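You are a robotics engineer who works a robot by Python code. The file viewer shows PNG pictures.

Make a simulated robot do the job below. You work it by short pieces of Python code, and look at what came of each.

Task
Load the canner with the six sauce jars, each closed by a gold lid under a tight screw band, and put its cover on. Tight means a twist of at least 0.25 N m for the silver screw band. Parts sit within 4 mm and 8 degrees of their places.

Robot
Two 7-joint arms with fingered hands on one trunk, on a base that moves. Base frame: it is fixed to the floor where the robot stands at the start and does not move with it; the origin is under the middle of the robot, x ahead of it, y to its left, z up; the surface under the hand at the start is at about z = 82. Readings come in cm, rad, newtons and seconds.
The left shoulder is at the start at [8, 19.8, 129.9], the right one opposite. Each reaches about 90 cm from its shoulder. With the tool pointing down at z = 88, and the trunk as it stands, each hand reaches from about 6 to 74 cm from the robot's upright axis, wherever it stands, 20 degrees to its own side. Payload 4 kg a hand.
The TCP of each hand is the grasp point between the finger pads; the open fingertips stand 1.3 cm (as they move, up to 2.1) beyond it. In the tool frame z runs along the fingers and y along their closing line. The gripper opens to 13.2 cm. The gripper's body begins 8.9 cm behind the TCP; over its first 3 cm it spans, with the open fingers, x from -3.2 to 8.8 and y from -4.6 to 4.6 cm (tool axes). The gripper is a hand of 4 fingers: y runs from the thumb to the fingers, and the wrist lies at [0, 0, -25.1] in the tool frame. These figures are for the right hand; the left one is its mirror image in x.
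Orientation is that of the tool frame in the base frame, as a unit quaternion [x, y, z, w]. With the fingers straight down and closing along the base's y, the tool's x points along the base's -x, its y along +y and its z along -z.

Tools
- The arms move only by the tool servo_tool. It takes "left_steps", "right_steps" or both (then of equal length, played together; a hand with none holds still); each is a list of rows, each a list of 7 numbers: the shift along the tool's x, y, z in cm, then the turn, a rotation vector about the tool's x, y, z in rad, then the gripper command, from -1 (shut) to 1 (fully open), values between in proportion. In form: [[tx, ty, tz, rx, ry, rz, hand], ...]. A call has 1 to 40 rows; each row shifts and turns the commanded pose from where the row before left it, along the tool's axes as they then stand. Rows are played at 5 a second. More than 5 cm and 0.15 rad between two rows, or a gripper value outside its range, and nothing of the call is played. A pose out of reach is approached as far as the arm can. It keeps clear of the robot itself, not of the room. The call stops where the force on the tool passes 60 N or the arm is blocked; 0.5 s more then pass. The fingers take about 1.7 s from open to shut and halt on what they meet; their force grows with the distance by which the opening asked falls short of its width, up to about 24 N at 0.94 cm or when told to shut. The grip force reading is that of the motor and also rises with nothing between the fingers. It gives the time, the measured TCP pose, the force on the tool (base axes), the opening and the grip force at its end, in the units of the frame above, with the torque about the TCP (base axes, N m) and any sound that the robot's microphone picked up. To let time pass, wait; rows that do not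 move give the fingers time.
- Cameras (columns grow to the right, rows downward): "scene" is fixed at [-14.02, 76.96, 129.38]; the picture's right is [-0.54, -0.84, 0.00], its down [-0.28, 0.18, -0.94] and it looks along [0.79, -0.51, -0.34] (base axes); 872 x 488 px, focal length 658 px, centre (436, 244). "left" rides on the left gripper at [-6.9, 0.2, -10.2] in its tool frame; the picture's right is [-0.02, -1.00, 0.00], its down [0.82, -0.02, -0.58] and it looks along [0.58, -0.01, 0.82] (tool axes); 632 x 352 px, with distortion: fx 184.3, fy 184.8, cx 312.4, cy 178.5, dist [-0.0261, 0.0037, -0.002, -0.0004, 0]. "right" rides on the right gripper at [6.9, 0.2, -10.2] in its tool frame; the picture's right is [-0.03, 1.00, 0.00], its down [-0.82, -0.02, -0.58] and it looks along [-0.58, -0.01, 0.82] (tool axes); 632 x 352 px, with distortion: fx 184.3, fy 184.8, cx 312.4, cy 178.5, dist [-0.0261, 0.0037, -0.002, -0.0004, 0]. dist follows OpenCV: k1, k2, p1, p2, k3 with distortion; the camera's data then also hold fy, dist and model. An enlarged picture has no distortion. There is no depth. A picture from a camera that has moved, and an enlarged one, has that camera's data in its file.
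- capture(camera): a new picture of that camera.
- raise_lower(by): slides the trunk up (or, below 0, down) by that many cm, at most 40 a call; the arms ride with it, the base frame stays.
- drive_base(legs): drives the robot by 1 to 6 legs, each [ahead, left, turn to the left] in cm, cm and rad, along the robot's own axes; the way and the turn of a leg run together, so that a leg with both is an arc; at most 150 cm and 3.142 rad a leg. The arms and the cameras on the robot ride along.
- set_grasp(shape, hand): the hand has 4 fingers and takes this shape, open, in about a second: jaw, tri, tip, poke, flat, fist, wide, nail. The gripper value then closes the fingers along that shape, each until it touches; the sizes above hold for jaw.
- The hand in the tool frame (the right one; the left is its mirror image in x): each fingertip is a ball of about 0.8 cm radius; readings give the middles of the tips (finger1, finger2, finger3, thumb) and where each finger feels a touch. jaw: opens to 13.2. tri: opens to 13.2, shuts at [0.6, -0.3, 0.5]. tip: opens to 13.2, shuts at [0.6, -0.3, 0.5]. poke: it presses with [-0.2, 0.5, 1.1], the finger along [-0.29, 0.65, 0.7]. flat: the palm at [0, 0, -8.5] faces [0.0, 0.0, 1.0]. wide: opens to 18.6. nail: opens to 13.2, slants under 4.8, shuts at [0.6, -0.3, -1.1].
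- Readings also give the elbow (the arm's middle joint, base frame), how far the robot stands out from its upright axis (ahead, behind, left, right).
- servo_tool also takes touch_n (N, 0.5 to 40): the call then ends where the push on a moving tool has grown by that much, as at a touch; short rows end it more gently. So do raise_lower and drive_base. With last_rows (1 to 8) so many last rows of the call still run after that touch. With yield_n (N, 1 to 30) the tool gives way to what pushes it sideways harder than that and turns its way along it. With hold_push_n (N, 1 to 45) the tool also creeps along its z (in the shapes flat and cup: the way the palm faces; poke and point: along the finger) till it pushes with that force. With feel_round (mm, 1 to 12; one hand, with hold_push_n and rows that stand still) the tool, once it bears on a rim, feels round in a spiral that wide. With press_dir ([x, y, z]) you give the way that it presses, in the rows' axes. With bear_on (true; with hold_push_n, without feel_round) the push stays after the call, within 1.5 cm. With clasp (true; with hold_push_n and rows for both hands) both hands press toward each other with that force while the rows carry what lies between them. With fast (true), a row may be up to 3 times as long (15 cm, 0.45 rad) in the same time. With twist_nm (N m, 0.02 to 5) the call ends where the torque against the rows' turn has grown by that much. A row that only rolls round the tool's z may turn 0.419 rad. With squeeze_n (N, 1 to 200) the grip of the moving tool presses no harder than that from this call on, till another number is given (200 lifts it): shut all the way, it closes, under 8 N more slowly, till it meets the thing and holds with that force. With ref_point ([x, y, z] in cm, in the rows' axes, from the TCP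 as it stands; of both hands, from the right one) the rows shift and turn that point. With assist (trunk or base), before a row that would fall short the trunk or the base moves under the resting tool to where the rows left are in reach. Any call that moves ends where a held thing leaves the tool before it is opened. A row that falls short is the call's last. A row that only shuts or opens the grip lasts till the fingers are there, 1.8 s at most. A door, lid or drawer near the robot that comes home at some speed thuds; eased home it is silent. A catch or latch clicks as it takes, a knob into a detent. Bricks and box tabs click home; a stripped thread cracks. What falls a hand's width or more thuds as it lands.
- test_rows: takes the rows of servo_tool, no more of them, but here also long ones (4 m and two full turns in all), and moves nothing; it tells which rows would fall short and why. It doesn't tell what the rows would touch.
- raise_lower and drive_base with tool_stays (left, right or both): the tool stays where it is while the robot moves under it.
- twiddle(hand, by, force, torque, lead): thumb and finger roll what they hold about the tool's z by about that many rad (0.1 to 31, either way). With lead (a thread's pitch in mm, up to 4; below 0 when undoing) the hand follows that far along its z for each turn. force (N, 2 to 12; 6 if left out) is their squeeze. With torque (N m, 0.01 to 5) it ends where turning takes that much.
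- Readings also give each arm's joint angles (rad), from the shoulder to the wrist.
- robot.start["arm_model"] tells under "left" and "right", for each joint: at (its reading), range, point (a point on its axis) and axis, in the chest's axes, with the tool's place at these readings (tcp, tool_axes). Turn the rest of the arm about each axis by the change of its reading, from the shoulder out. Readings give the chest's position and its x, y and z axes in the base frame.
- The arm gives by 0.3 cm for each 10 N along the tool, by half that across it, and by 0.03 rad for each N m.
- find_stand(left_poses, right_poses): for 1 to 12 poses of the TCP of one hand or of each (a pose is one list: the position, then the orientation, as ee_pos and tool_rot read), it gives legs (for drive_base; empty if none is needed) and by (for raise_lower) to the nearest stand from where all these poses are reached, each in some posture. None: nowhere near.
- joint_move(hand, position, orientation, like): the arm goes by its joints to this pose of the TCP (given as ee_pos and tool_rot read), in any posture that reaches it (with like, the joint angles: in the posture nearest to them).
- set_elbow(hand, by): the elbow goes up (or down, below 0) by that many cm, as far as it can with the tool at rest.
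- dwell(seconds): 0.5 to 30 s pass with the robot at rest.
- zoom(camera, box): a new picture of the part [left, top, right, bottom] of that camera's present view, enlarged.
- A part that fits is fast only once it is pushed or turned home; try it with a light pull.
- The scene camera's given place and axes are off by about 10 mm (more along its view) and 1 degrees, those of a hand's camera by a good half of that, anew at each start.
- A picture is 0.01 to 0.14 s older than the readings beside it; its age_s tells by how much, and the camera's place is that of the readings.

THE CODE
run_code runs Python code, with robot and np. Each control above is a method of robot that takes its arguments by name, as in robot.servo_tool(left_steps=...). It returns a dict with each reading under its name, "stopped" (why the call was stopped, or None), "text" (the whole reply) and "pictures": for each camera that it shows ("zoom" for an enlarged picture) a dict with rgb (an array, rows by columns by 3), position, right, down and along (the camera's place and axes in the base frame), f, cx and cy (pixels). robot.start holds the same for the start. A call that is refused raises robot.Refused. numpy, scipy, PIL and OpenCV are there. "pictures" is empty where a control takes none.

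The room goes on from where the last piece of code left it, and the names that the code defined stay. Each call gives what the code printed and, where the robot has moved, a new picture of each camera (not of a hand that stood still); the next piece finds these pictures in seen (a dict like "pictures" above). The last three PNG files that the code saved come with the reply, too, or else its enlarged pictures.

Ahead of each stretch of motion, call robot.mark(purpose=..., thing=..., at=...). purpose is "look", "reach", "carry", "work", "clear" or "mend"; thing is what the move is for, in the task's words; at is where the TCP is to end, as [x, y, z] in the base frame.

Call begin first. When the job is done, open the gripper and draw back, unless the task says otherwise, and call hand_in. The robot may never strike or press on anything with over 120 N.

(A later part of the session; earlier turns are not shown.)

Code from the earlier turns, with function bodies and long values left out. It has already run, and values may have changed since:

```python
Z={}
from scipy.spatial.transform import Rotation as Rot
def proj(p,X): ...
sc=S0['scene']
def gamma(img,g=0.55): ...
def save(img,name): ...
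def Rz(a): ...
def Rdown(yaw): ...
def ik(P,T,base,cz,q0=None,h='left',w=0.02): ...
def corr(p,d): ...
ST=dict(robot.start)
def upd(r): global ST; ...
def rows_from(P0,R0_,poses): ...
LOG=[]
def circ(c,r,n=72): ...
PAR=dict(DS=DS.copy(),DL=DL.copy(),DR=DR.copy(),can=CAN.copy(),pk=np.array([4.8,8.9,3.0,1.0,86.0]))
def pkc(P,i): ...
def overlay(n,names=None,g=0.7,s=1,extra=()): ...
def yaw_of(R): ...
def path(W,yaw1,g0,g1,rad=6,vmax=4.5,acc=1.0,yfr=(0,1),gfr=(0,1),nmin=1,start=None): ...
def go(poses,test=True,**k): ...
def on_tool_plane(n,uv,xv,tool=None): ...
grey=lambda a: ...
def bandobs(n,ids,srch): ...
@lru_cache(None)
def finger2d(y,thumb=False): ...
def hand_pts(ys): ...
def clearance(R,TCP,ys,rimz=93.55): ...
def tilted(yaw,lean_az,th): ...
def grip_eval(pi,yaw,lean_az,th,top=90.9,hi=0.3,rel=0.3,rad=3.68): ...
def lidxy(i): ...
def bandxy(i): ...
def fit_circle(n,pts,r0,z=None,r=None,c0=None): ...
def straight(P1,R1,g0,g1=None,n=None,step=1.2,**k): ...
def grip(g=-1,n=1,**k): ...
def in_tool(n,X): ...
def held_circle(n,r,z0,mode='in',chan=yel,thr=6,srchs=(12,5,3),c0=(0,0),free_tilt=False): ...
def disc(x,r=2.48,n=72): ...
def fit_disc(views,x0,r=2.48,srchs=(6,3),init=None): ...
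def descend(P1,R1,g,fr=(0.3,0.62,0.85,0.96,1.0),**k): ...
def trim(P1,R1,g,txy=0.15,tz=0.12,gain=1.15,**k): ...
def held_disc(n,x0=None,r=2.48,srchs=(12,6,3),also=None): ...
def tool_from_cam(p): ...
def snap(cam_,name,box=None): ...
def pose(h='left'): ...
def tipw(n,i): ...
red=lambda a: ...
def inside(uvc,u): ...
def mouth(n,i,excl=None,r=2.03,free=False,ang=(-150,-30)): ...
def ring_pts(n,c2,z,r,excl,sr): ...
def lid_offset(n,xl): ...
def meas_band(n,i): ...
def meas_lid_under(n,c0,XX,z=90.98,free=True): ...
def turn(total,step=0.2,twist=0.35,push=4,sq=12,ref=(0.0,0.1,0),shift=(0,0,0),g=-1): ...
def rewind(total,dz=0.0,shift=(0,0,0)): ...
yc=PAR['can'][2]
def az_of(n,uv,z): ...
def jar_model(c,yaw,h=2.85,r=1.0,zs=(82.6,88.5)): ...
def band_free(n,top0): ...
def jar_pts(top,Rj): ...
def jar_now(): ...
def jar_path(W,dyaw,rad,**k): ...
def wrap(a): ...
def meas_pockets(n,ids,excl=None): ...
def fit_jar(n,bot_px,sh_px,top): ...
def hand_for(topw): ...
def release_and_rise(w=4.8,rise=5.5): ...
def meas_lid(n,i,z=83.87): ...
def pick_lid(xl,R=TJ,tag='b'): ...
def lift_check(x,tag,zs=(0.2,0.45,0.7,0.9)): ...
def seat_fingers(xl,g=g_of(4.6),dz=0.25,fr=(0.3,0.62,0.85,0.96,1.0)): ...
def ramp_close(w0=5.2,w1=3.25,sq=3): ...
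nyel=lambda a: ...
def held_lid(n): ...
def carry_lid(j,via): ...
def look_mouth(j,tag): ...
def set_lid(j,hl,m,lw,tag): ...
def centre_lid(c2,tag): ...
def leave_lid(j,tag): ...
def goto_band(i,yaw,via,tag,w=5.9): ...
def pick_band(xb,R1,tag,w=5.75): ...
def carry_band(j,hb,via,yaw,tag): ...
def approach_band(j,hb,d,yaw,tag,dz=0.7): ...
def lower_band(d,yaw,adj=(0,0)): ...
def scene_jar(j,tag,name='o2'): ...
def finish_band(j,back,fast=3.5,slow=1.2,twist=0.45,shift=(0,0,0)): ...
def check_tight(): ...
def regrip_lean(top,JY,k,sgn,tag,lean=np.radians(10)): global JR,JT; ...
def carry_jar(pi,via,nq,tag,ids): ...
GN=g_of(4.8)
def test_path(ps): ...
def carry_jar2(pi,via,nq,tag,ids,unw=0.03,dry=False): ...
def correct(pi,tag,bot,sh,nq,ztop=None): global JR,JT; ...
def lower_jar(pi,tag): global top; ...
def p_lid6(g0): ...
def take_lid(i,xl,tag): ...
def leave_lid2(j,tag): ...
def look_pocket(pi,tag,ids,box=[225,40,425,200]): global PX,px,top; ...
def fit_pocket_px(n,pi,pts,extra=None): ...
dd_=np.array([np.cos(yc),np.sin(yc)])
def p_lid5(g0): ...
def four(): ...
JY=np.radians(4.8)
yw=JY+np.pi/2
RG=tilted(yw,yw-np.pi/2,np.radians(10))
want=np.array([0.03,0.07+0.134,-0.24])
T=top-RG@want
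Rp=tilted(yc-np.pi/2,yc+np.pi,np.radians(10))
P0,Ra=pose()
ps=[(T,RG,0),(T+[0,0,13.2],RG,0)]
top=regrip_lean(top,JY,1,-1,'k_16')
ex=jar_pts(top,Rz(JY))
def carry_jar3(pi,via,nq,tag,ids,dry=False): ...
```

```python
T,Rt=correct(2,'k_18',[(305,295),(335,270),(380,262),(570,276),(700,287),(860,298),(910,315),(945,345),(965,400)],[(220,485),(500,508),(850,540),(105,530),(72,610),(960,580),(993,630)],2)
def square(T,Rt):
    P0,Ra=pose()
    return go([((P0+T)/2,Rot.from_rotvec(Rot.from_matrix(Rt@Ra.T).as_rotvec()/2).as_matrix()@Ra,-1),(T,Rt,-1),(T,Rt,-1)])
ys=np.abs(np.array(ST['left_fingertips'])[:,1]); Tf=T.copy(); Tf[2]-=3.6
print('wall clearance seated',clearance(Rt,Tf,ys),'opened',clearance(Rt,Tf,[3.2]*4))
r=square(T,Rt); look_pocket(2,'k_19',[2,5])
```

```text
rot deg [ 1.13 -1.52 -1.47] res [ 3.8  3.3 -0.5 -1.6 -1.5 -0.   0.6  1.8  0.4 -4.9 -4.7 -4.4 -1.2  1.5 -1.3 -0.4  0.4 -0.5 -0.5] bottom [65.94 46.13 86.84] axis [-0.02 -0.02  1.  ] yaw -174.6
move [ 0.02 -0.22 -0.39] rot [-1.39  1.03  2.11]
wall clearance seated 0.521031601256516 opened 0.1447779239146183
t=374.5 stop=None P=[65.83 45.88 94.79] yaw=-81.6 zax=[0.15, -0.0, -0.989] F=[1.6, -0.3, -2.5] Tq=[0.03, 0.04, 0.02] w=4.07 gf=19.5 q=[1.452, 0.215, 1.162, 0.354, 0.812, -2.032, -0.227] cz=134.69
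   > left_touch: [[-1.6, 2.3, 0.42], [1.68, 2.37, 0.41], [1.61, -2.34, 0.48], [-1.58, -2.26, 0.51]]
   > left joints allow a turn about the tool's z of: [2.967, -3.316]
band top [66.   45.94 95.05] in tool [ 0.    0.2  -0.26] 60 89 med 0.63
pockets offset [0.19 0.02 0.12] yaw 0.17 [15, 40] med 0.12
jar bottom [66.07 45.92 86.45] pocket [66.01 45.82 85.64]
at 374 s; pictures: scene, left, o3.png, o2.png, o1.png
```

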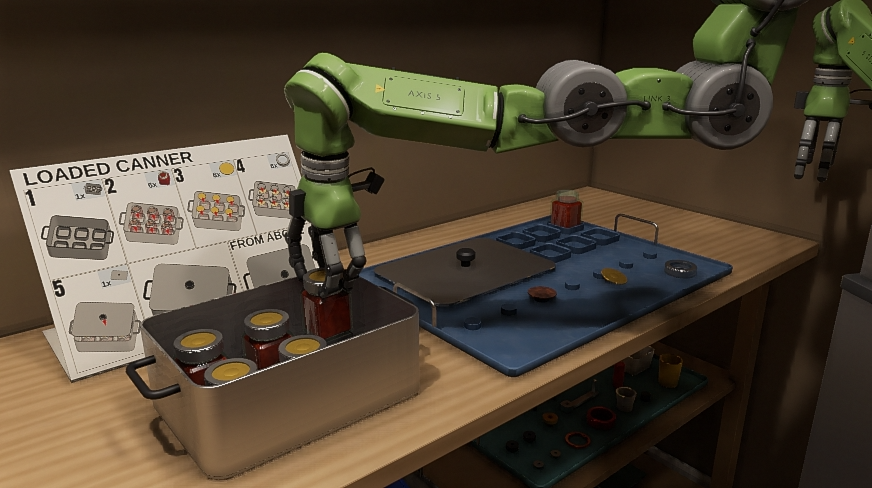

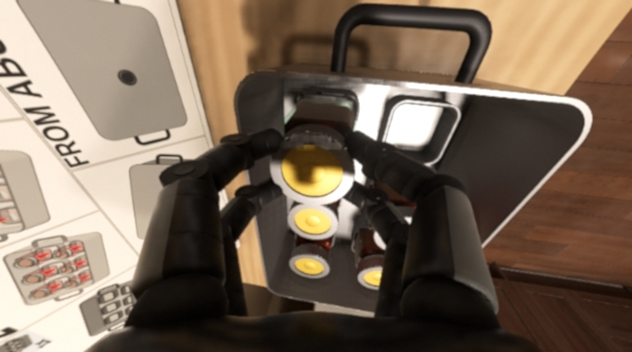

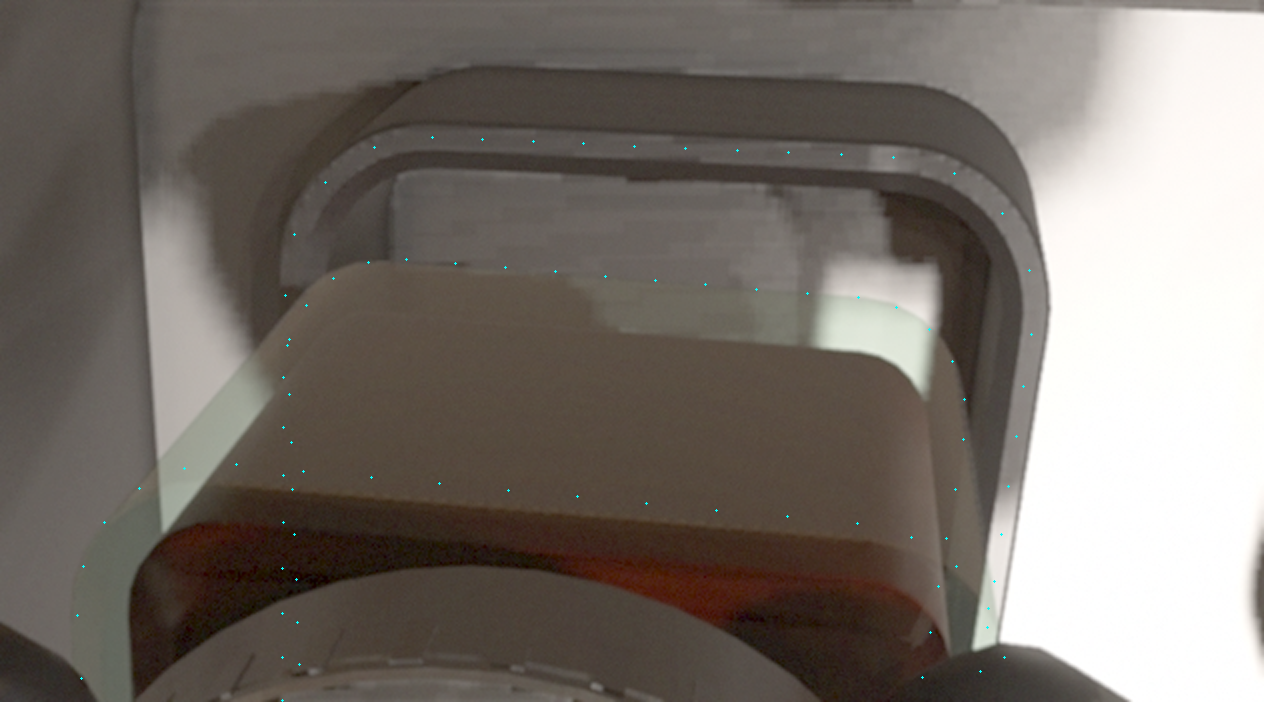

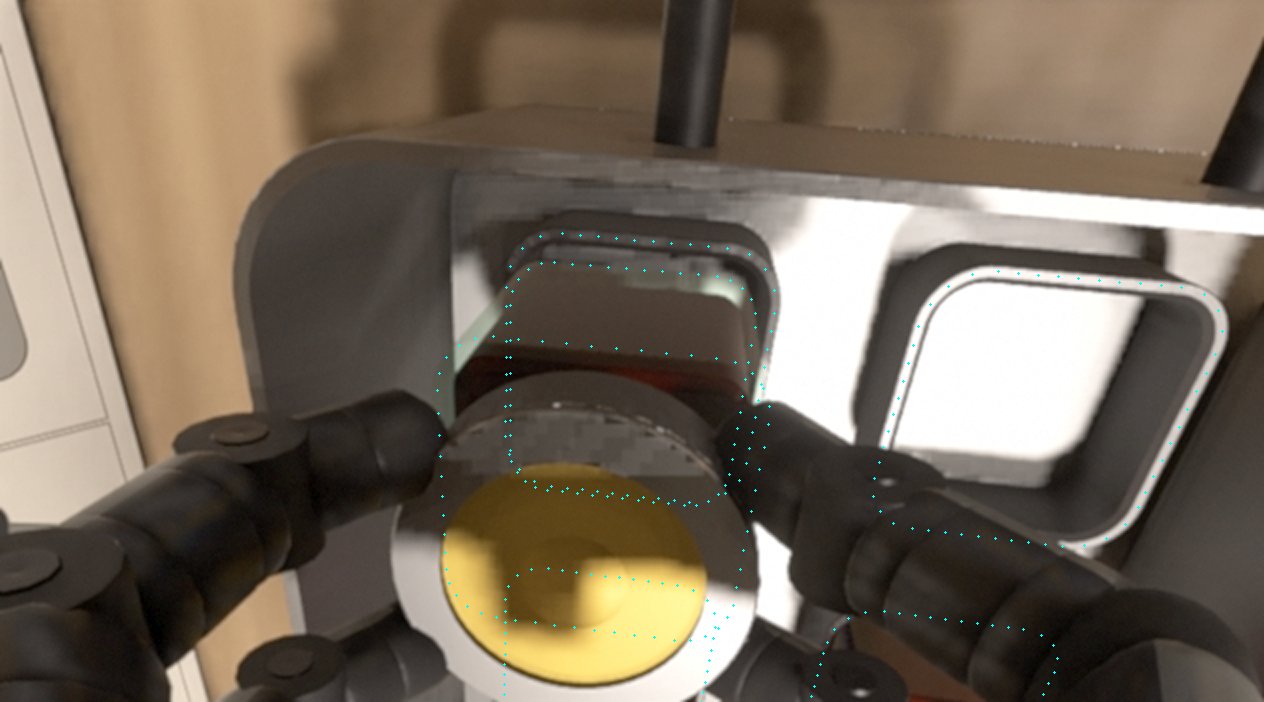

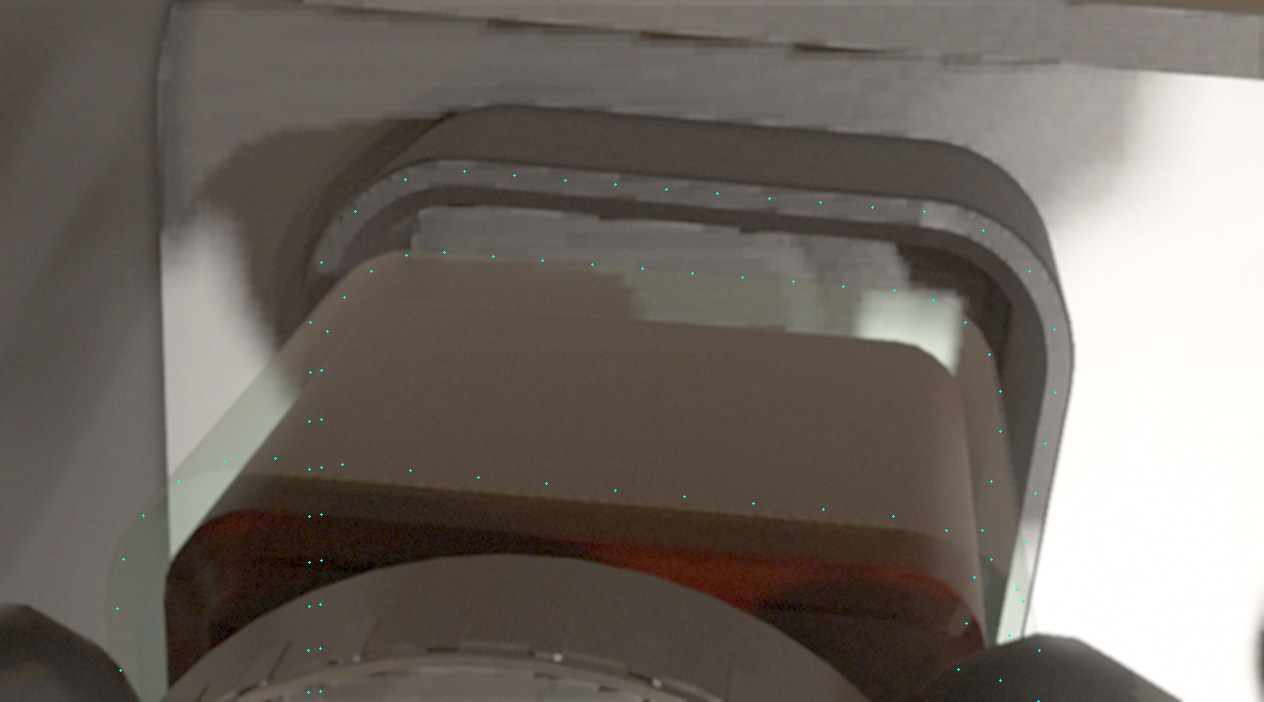

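```python
r=lower_jar(2,'k_20')
P0,Ra=pose(); ys=np.abs(np.array(ST['left_fingertips'])[:,1]); print(ys,clearance(Ra,P0,ys),clearance(Ra,P0,[3.15]*4))
```

```text
t=377.9 stop=stopped in row 15 (left hand): the force on the tool changed by as much as was asked; the commanded pose now lies on the row's line, as far along as the tool got P=[65.73 45.77 91.15] yaw=-81.6 zax=[0.149, -0.002, -0.989] F=[1.8, -1.9, -2.0] Tq=[-0.03, 0.02, 0.02] w=4.11 gf=20.0 q=[1.454, 0.216, 1.072, 0.372, 0.757, -1.932, -0.288] cz=134.69
   > left_touch: [[-1.59, 2.28, 0.38], [1.6, 2.43, 0.45], [1.59, -2.3, 0.53], [-1.45, -2.22, 0.53]]
   > left joints allow a turn about the tool's z of: [2.793, -3.316]
   > stopped in row 15 (left hand): the force on the tool changed by as much as was asked; the commanded pose now lies on the row's line, as far along as the tool got
went down 3.7037905656610235 expected 3.6402547292531295
band top [65.89 45.95 91.34] in tool [ 0.03  0.21 -0.26] 74 83 med 0.49
[2.69 2.77 2.65 2.64] 0.430604215875643 0.08828141490017782
at 378 s; pictures: scene, left, o1.png
```

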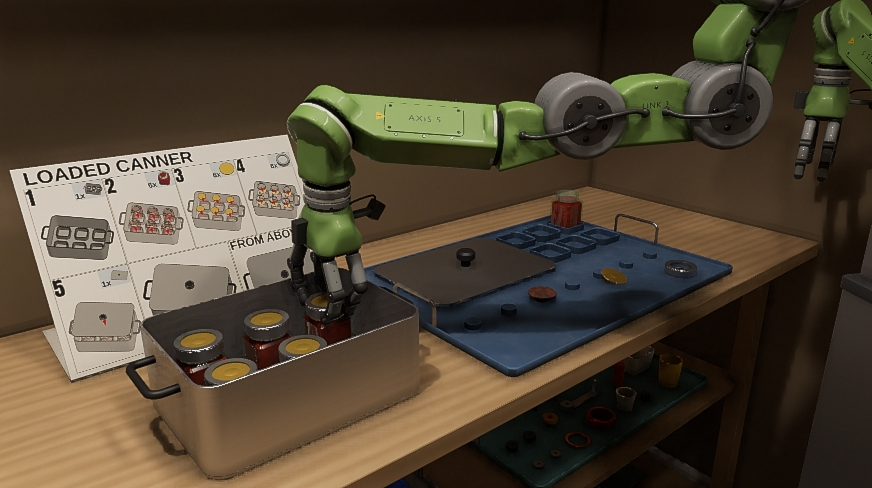

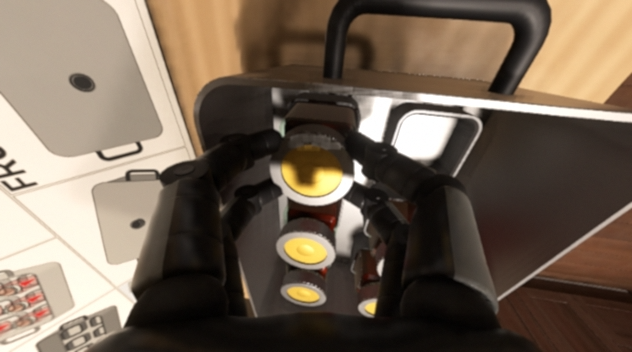

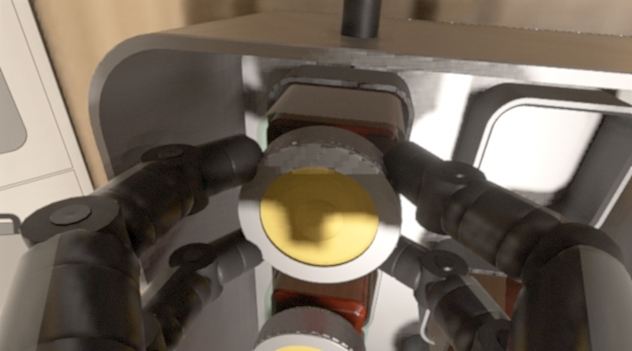

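```python
ps=release_and_rise(rise=6.5); sh=np.r_[-0.1*dd_,0]
r=go([(p+sh,Rr,g) for p,Rr,g in ps])
x0=np.r_[63.84,-9.31,83.4,(np.radians(19.5)*np.array([-np.sin(np.radians(-165)),np.cos(np.radians(-165))]))]
xa=fit_disc(['k_l4'],x0,srchs=(12,6,3)); xb4=fit_disc(['k_l4b'],x0,srchs=(12,6,3))
u=proj(corr(sc,PAR['DS']),x0[:3]); snap('scene','k_l4s',[int(u[0]-36),int(u[1]-20),int(u[0]+36),int(u[1]+20)])
xs=fit_disc(['k_l4','k_l4b','k_l4s'],x0,srchs=(12,6,3))
save(np.vstack([overlay('k_l4',extra=[disc(xs)]),overlay('k_l4b',extra=[disc(xs)])]),'o1'); save(overlay('k_l4s',extra=[disc(xs),circ((66.54,-8.48,83.75),1.25,30)]),'o2')
print(LOG[-1]['left_fingertips'])
for l in LOG:
    if l['left_shape']=='nail': print(l['left_width'],l['left_fingertips'])
```

```text
t=381.0 stop=None P=[65.79 45.85 97.36] yaw=-81.6 zax=[0.149, -0.002, -0.989] F=[-0.4, 0.7, 1.1] Tq=[0.0, 0.02, 0.03] w=4.78 gf=0.0 q=[1.454, 0.222, 1.23, 0.319, 0.848, -2.098, -0.183] cz=134.69
   > left joints allow a turn about the tool's z of: [3.142, -3.142]
disc [64.   -9.12 83.2 ] tilt 17.7 down az -161.7 rms 0.13 [61] zrange 82.45 83.96
disc [64.06 -9.21 83.26] tilt 17.7 down az -161.9 rms 0.1 [72] zrange 82.51 84.02
disc [63.93 -9.34 83.44] tilt 16.2 down az -162.5 rms 1.4 [59, 72, 72] zrange 82.75 84.14
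[[-1.85, 3.21, 0.49], [1.75, 3.23, 0.51], [1.77, -3.21, 0.55], [-1.76, -3.22, 0.52]]
4.84 [[-1.85, 3.07, -1.11], [1.8, 3.18, -1.02], [1.82, -3.1, -1.07], [-1.8, -3.22, -0.95]]
4.88 [[-1.78, 3.19, -1.1], [1.8, 3.18, -1.02], [1.82, -3.1, -1.07], [-1.8, -3.22, -0.95]]
3.0 [[-1.87, 2.12, -1.15], [1.88, 2.2, -1.07], [1.84, -2.35, -1.05], [-1.85, -2.42, -1.09]]
2.96 [[-1.87, 2.12, -1.15], [1.88, 2.2, -1.07], [1.84, -2.35, -1.05], [-1.85, -2.42, -1.09]]
2.94 [[-1.87, 2.12, -1.15], [1.88, 2.2, -1.07], [1.84, -2.35, -1.05], [-1.85, -2.42, -1.09]]
2.94 [[-1.87, 2.12, -1.15], [1.88, 2.2, -1.07], [1.84, -2.35, -1.05], [-1.85, -2.42, -1.09]]
4.76 [[-1.72, 3.06, -1.09], [1.79, 3.1, -1.07], [1.76, -3.15, -1.08], [-1.86, -3.08, -1.15]]
3.43 [[-1.82, 2.5, -1.09], [1.79, 2.39, -1.05], [1.8, -2.38, -1.06], [-1.83, -2.58, -1.08]]
8.54 [[-1.76, 4.92, 0.5], [1.79, 4.83, 0.55], [1.79, -4.86, 0.5], [-1.78, -4.81, 0.44]]
4.88 [[-1.78, 3.21, -1.05], [1.83, 3.25, -1.05], [1.83, -3.23, -1.09], [-1.9, -3.23, -1.05]]
4.88 [[-1.78, 3.21, -1.05], [1.83, 3.25, -1.05], [1.83, -3.23, -1.09], [-1.9, -3.23, -1.05]]
2.95 [[-1.73, 2.18, -1.07], [1.78, 2.08, -1.06], [1.81, -2.32, -1.25], [-1.93, -2.5, -1.16]]
2.84 [[-1.73, 2.18, -1.07], [1.78, 2.08, -1.06], [1.81, -2.32, -1.25], [-1.93, -2.5, -1.16]]
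2.84 [[-1.73, 2.18, -1.07], [1.78, 2.08, -1.06], [1.81, -2.32, -1.25], [-1.92, -2.29, -1.16]]
4.75 [[-1.74, 3.11, -1.12], [1.88, 3.13, -1.11], [1.73, -3.14, -1.07], [-1.92, -3.04, -1.06]]
3.49 [[-1.78, 2.56, -1.11], [1.79, 2.54, -1.11], [1.76, -2.45, -1.16], [-1.94, -2.6, -1.11]]
8.57 [[-1.87, 4.81, 0.46], [1.79, 4.79, 0.53], [1.79, -4.83, 0.47], [-1.92, -4.79, 0.43]]
4.87 [[-1.8, 3.18, -1.13], [1.78, 3.2, -1.07], [1.83, -3.24, -1.03], [-1.81, -3.21, -0.94]]
4.87 [[-1.8, 3.18, -1.13], [1.78, 3.2, -1.07], [1.83, -3.24, -1.03], [-1.81, -3.21, -0.94]]
3.1 [[-1.8, 2.18, -1.21], [1.81, 2.2, -1.16], [1.77, -2.26, -1.17], [-1.81, -2.46, -1.15]]
3.0 [[-1.85, 2.08, -1.21], [1.86, 2.07, -1.17], [1.81, -2.27, -1.15], [-1.81, -2.46, -1.15]]
3.0 [[-1.85, 2.08, -1.21], [1.86, 2.07, -1.17], [1.81, -2.27, -1.15], [-1.81, -2.46, -1.15]]
4.79 [[-1.85, 3.23, -1.14], [1.81, 3.07, -1.09], [1.76, -3.14, -1.19], [-1.79, -3.05, -1.14]]
8.42 [[-1.76, 4.86, 0.5], [1.79, 4.8, 0.46], [1.79, -4.77, 0.52], [-1.7, -4.76, 0.44]]
4.87 [[-1.81, 3.2, -1.08], [1.81, 3.14, -1.1], [1.81, -3.2, -1.12], [-1.73, -3.25, -1.1]]
4.87 [[-1.81, 3.2, -1.08], [1.81, 3.14, -1.1], [1.81, -3.2, -1.12], [-1.73, -3.25, -1.1]]
3.09 [[-1.8, 2.06, -1.17], [1.79, 2.06, -1.16], [1.85, -2.2, -1.24], [-1.79, -2.36, -1.15]]
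2.98 [[-1.8, 2.06, -1.17], [1.79, 2.06, -1.16], [1.76, -2.07, -1.19], [-1.79, -2.36, -1.15]]
2.98 [[-1.8, 2.06, -1.17], [1.79, 2.06, -1.16], [1.76, -2.07, -1.19], [-1.79, -2.36, -1.15]]
4.82 [[-1.82, 3.21, -1.12], [1.78, 3.24, -1.14], [1.86, -3.19, -1.15], [-1.81, -3.17, -1.19]]
8.38 [[-1.78, 4.79, 0.49], [1.76, 4.84, 0.44], [1.8, -4.8, 0.55], [-1.78, -4.68, 0.45]]
at 381 s; pictures: scene, left, o1.png, o2.png
```

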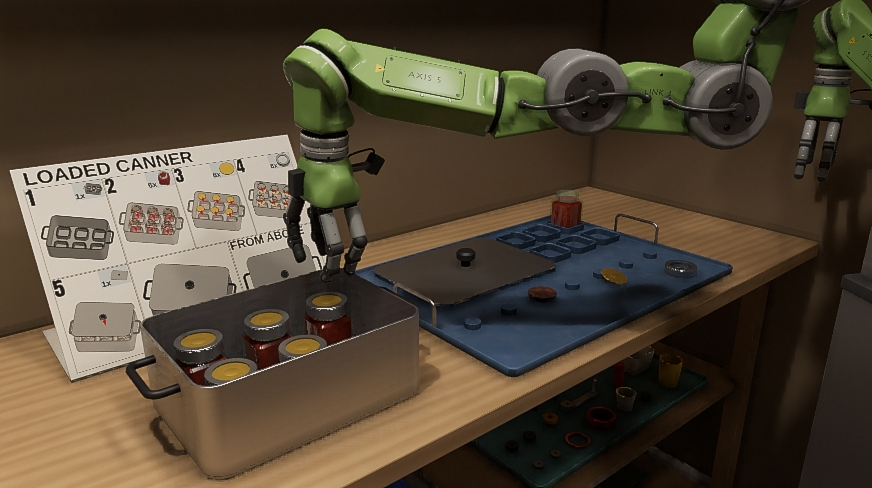

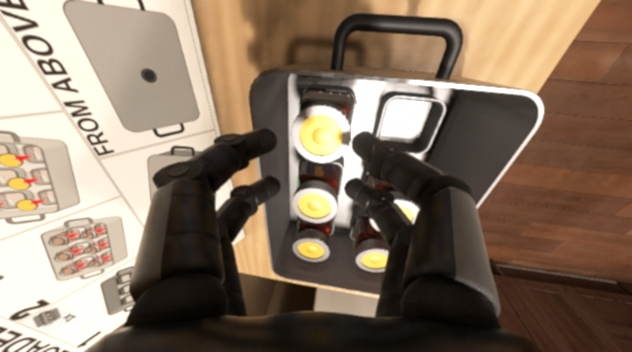

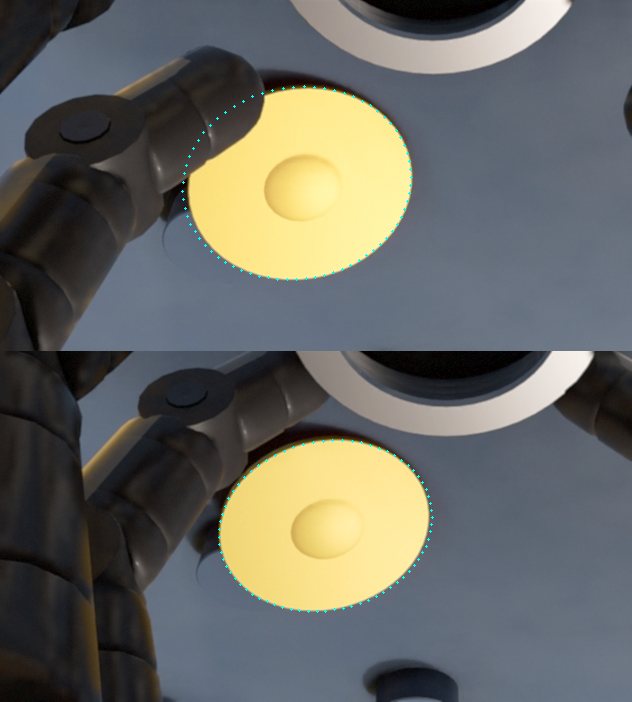

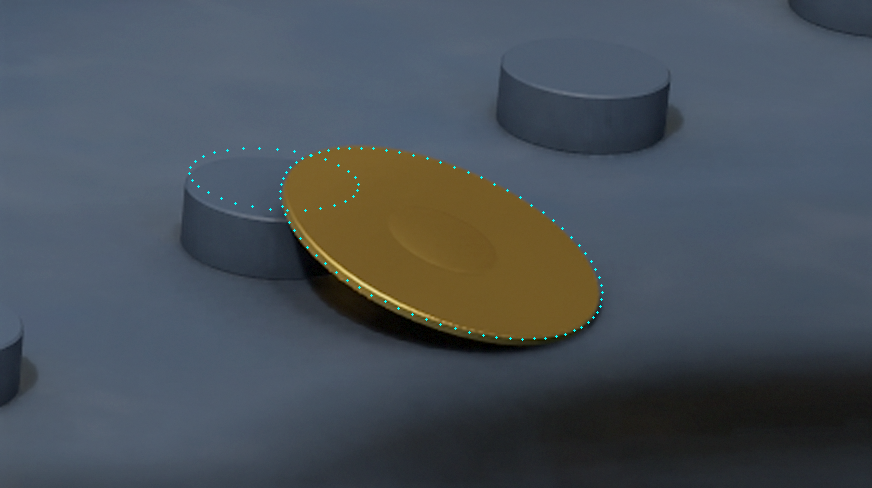

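```python
X4=np.array([64.0,-9.22,83.33]); AZ=np.radians(-162); TH=np.radians(14)
R4=tilted(AZ,AZ,TH); print(R4[:,2])
def hover4(X4,h=3.0): return X4-R4@np.array([0.05,0.0,-0.6])+[0,0,h]
def p_lid4(g0,via,H):
    ps=path(via+[H+[0,0,3.0],H],AZ,g0,GN,rad=[12]*len(via)+[2.5],gfr=(0,0.6),yfr=(0.05,0.85),acc=0.8)
    n=len(ps); ax=np.array([-np.sin(AZ),np.cos(AZ),0])
    return [(p,Rot.from_rotvec(ax*TH*np.clip(((i+1)/n-0.45)/0.45,0,1)).as_matrix()@Rr,g) for i,(p,Rr,g) in enumerate(ps)]
H=hover4(X4)
for via in ([np.array([76,18,96.5])],[np.array([78,20,97]),np.array([76,-4,92.5])]):
    ps=p_lid4(1,via,H); print(len(ps),np.abs(ps[-1][1]-R4).max(),test_path(ps+[(H-[0,0,3.3],R4,GN)]))
    print([p[0].round(1).tolist() for p in ps])
print(ik(H,R4,ST['robot x, y, heading'],134.7,q0=[0,-0.9,1.2,1.4,0.7,-2.1,0]))
```

```text
[ 0.23  0.07 -0.97]
19 0.0 every row is in reach
[[66.0, 45.1, 97.4], [66.5, 43.7, 97.4], [67.3, 41.5, 97.3], [68.4, 38.7, 97.2], [69.7, 35.1, 97.1], [71.2, 31.1, 96.9], [72.6, 27.0, 96.8], [73.5, 22.9, 96.4], [73.8, 18.6, 95.9], [73.4, 14.4, 95.2], [72.5, 10.4, 94.3], [71.0, 6.5, 93.2], [69.3, 2.7, 92.1], [67.6, -1.1, 91.0], [66.2, -4.5, 90.1], [65.0, -7.2, 89.3], [64.3, -8.8, 88.0], [64.1, -9.2, 86.5], [64.1, -9.2, 85.7]]
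20 0.0 every row is in reach
[[66.1, 45.1, 97.4], [66.7, 43.7, 97.4], [67.7, 41.6, 97.4], [69.1, 38.8, 97.3], [70.7, 35.3, 97.3], [72.6, 31.4, 97.2], [74.3, 27.4, 97.1], [75.7, 23.3, 96.8], [76.6, 19.0, 96.4], [77.1, 14.7, 95.9], [77.1, 10.4, 95.2], [76.8, 6.2, 94.4], [76.1, 2.0, 93.5], [74.6, -2.0, 92.5], [72.1, -5.3, 91.3], [68.8, -7.1, 90.2], [66.1, -8.3, 89.4], [64.5, -9.0, 88.0], [64.1, -9.2, 86.5], [64.1, -9.2, 85.7]]
(array([-0.12, -0.92,  1.1 ,  1.55,  0.43, -1.9 , -0.16]), np.float64(1.954292267153074e-05))
at 381 s; pictures: scene
```

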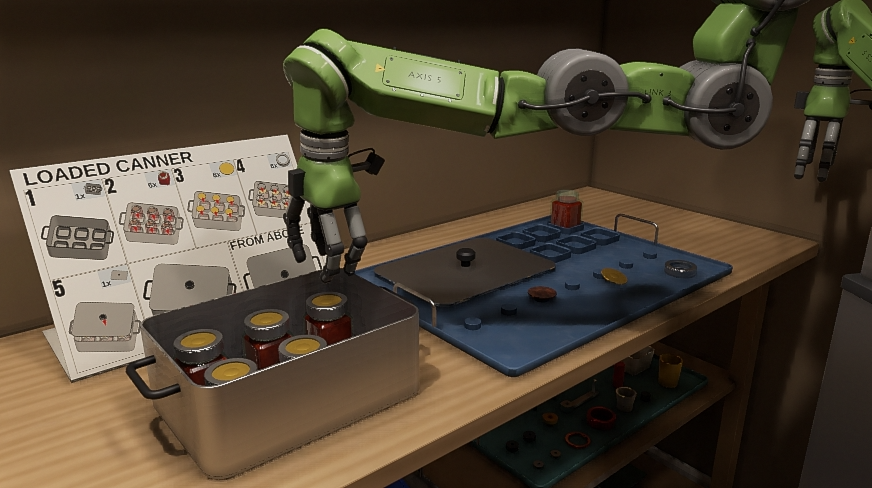

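```python
robot.mark(purpose='reach',thing='gold lid',at=list(hover4(X4,0)))
r=upd(robot.set_grasp(shape='nail',hand='left'))
r=go(p_lid4(1,[np.array([76,18,96.8])],H))
snap('left','l_1',[235,80,405,220]); x4=fit_disc(['l_1'],np.r_[X4,x0[3:]],srchs=(14,6,3))
P,R=Z['l_1']['tool']; print('in tool',R.T@(x4[:3]-P), ST['left_elbow'])
save(overlay('l_1',s=2,extra=[disc(x4),circ((66.54,-8.48,83.6),1.25,30)]),'o1')
```

```text
t=385.4 stop=stopped in row 16 (left hand): the arm was blocked (arm near the robot's body); the commanded pose is now the measured one P=[68.26  0.5  91.97] yaw=-148.2 zax=[0.186, 0.05, -0.981] F=[1.5, -0.5, -0.6] Tq=[-0.03, 0.02, 0.0] w=4.85 gf=0.0 q=[0.328, -0.672, 0.939, 1.766, 0.808, -2.347, -0.115] cz=134.73
   > left joints allow a turn about the tool's z of: [3.142, 0.0]
   > stops so far: 1
   > stopped in row 16 (left hand): the arm was blocked (arm near the robot's body); the commanded pose is now the measured one
numpy/_core/fromnumeric.py:3860: RuntimeWarning: Mean of empty slice.
  return _methods._mean(a, axis=axis, dtype=dtype,
numpy/_core/_methods.py:144: RuntimeWarning: invalid value encountered in scalar divide
  ret = ret.dtype.type(ret / rcount)
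disc [64.   -9.22 83.33] tilt 19.5 down az -165.0 rms nan [0] zrange 82.5 84.16
in tool [-9.99  5.63  7.17] [34.87, 0.77, 106.19]
at 385 s; pictures: scene, left, o1.png
```

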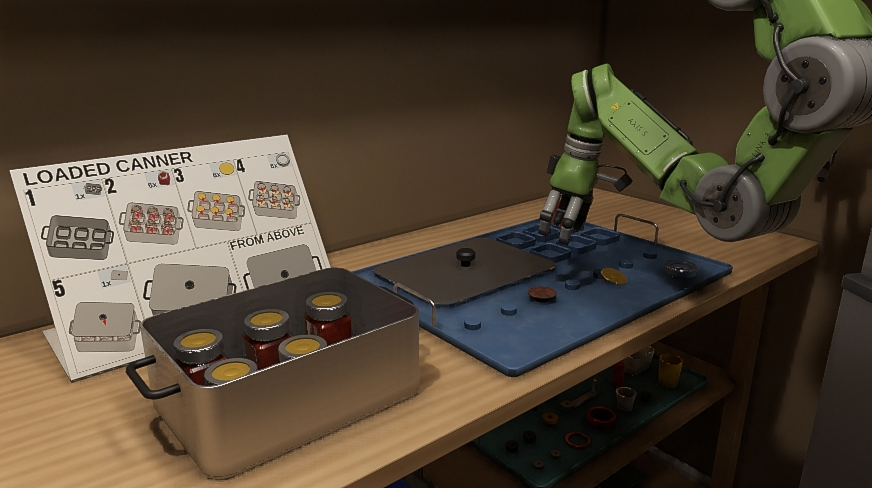

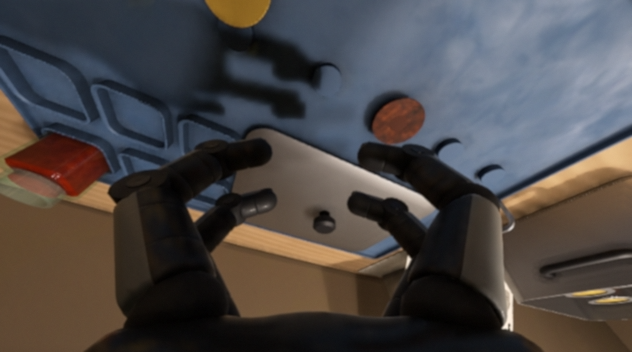

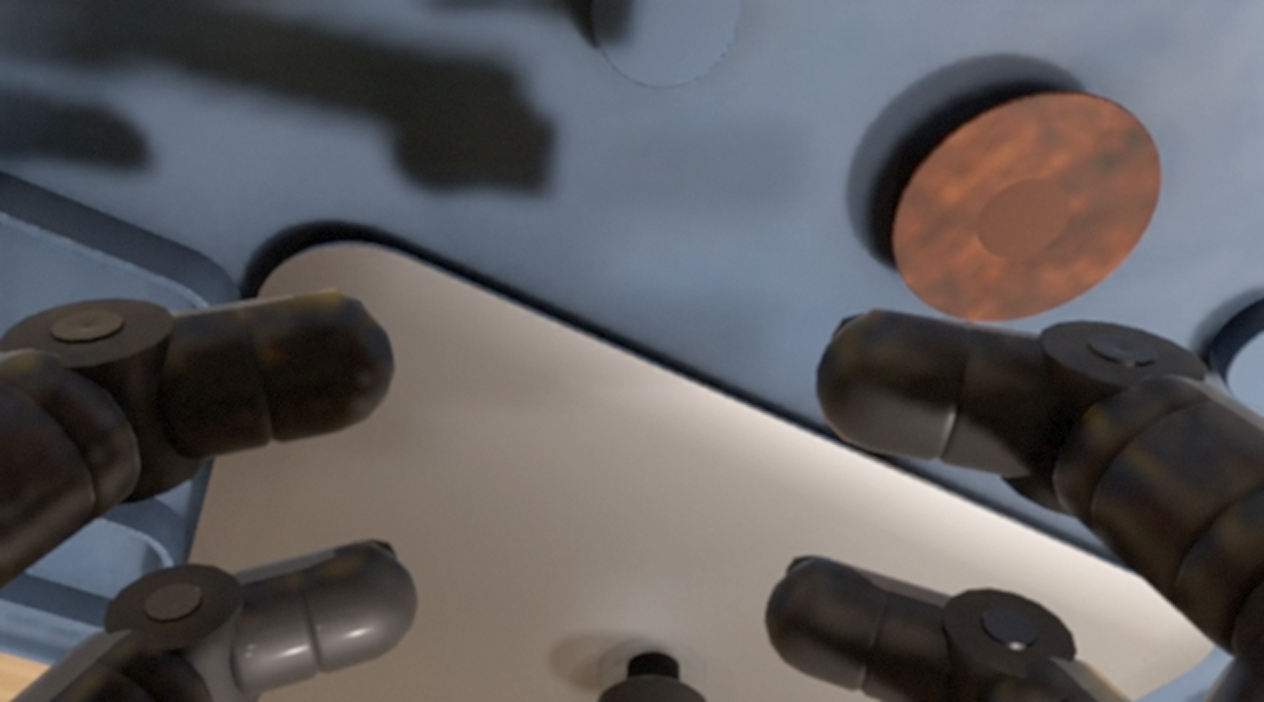

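```python
print(r['text'][-420:])
P0,Ra=pose()
def to_pose(W,R1,g,rad,**k):
    """smooth path through W, orientation slerped to R1"""
    P0,Ra=pose(); ps=path(W,0,g,g,rad=rad,start=(P0,Rdown(0)),**k); n=len(ps); rv=Rot.from_matrix(R1@Ra.T).as_rotvec()
    return [(p,Rot.from_rotvec(rv*min(1,(i+1)/(n-1))).as_matrix()@Ra,g) for i,(p,_,g) in enumerate(ps)]
sh_dir=np.array([-0.94,0.33,0])
for k in (0,1.5,3,4.5,6):
    ps=to_pose([np.array([71,-5,88.0]),np.array([68,-9,86.3]),H+k*sh_dir],R4,GN,rad=[4,3],acc=0.6,vmax=2.5)
    print(k,len(ps),test_path(ps+[(H+k*sh_dir-[0,0,3.3],R4,GN)]))
print([p[0].round(1).tolist() for p in ps])
```

```text
e tool's z of: [3.142, 0.0]
trunk travel left (down, up): [-75.6, 8.4]
robot x, y, heading: [22.59, -14.96, -0.384]
stands out: [48.0, 27.5, 37.5, 27.6]
chest position: [22.69, -14.72, 134.73]
chest axes: [[0.9274, -0.374, -0.0014], [0.374, 0.9274, -0.0007], [0.0016, 0.0001, 1.0]]
stops so far: 1
stopped in row 16 (left hand): the arm was blocked (arm near the robot's body); the commanded pose is now the measured one
0 10 every row is in reach
1.5 10 every row is in reach
3 11 every row is in reach
4.5 12 every row is in reach
6 12 every row is in reach
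[[68.3, -0.0, 91.6], [68.8, -0.9, 91.0], [69.5, -2.2, 90.0], [70.1, -4.0, 88.8], [70.0, -6.1, 87.6], [68.7, -7.8, 86.8], [66.5, -8.6, 86.3], [64.1, -8.3, 86.1], [61.8, -7.8, 85.9], [60.1, -7.5, 85.8], [59.0, -7.3, 85.8], [58.5, -7.2, 85.7]]
at 385 s; pictures: scene
```

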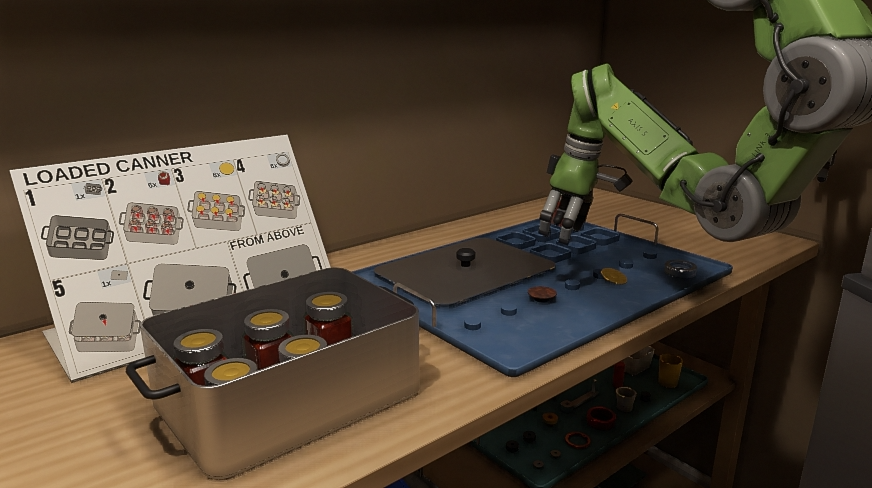

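```python
ps=to_pose([np.array([68.5,-4.5,88.3]),H+[0.8,0.3,0.9],H],R4,GN,rad=[3,1],acc=0.5,vmax=2.0); print(len(ps))
r=go(ps)
if not r['stopped']:
    snap('left','l_1',[235,80,405,220]); x4=fit_disc(['l_1'],np.r_[X4,x0[3:]],srchs=(14,6,3))
    P,R=Z['l_1']['tool']; print('in tool',R.T@(x4[:3]-P), ST['left_elbow'])
    save(overlay('l_1',s=2,extra=[disc(x4),circ((66.54,-8.48,83.6),1.25,30)]),'o1')
```

```text
10
t=388.3 stop=None P=[64.53 -9.07 85.84] yaw=-162.0 zax=[0.23, 0.071, -0.971] F=[0.0, -0.8, -0.1] Tq=[0.02, 0.02, 0.0] w=4.85 gf=0.0 q=[-0.11, -0.716, 0.784, 1.763, 0.504, -2.035, -0.112] cz=135.04
   > left joints allow a turn about the tool's z of: [2.967, -3.142]
   > stops so far: 1
disc [63.99 -9.32 83.35] tilt 16.5 down az -162.0 rms 0.33 [72] zrange 82.64 84.05
in tool [-0.99  0.13  2.25] [31.54, 3.67, 106.06]
at 388 s; pictures: scene, left, o1.png
```

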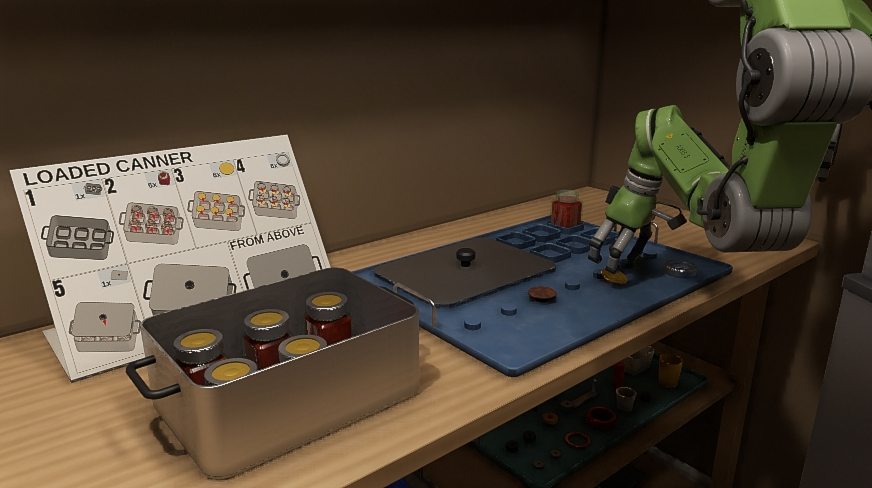

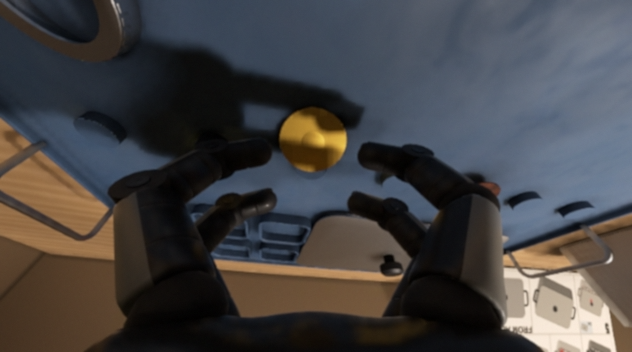

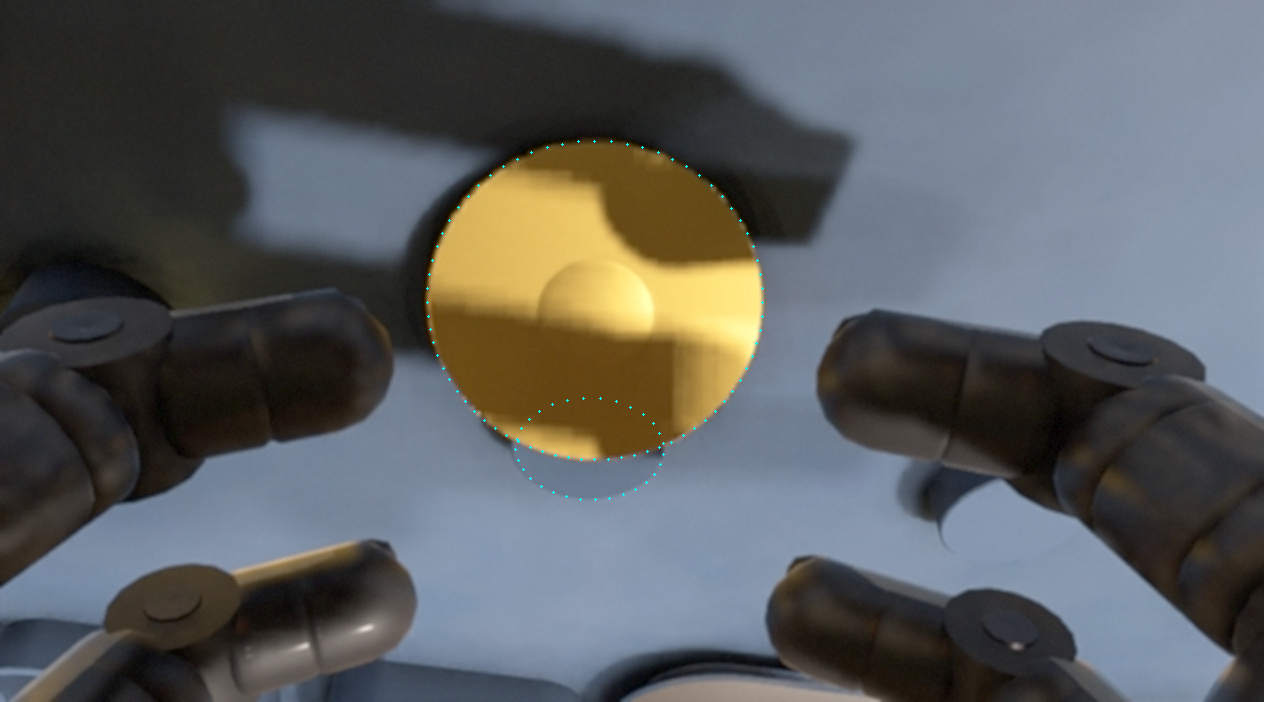

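```python
T=hover4(x4[:3],0); P0,Ra=pose(); h0=P0[2]-T[2]
ps=[]
for k,h in enumerate([2.5,1.7,1.0,0.55,0.3,0.12,-0.03,-0.16,-0.29,-0.42]):
    a=min(1,(k+1)/2); ps.append((np.r_[P0[:2]+(T-P0)[:2]*a,T[2]+h],R4,GN))
r=go(ps,touch_n=2.5)
snap('left','l_2',[235,100,405,250]); x5=fit_disc(['l_2'],x4,srchs=(14,6,3))
P,R=Z['l_2']['tool']; print('target',T,'at',P,'in tool',R.T@(x5[:3]-P))
save(overlay('l_2',s=2,extra=[disc(x5)]),'o1')
u=proj(corr(sc,PAR['DS']),x4[:3]+[0,0,0.8]); snap('scene','l_2s',[int(u[0]-36),int(u[1]-20),int(u[0]+36),int(u[1]+20)]); save(gamma(Z['l_2s']['rgb'],.6),'o2')
```

```text
t=390.7 stop=stopped in row 8 (left hand): the force on the tool changed by as much as was asked; the commanded pose now lies on the row's line, as far along as the tool got P=[64.07 -9.32 82.8 ] yaw=-162.0 zax=[0.23, 0.071, -0.971] F=[0.3, 0.0, 1.5] Tq=[-0.01, 0.02, -0.01] w=4.85 gf=0.1 q=[-0.124, -0.693, 0.719, 1.723, 0.445, -1.922, -0.143] cz=135.04
   > left_touch: [[-2.35, 2.83, -0.32], -, -, -]
   > left joints allow a turn about the tool's z of: [2.793, -3.142]
   > stops so far: 1
   > stopped in row 8 (left hand): the force on the tool changed by as much as was asked; the commanded pose now lies on the row's line, as far along as the tool got
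disc [63.97 -9.36 83.41] tilt 17.0 down az -161.4 rms 0.34 [72] zrange 82.68 84.13
target [64.08 -9.29 82.75] at [64.04 -9.33 82.91] in tool [ 0.05  0.01 -0.5 ]
at 391 s; pictures: scene, left, o1.png, o2.png
```

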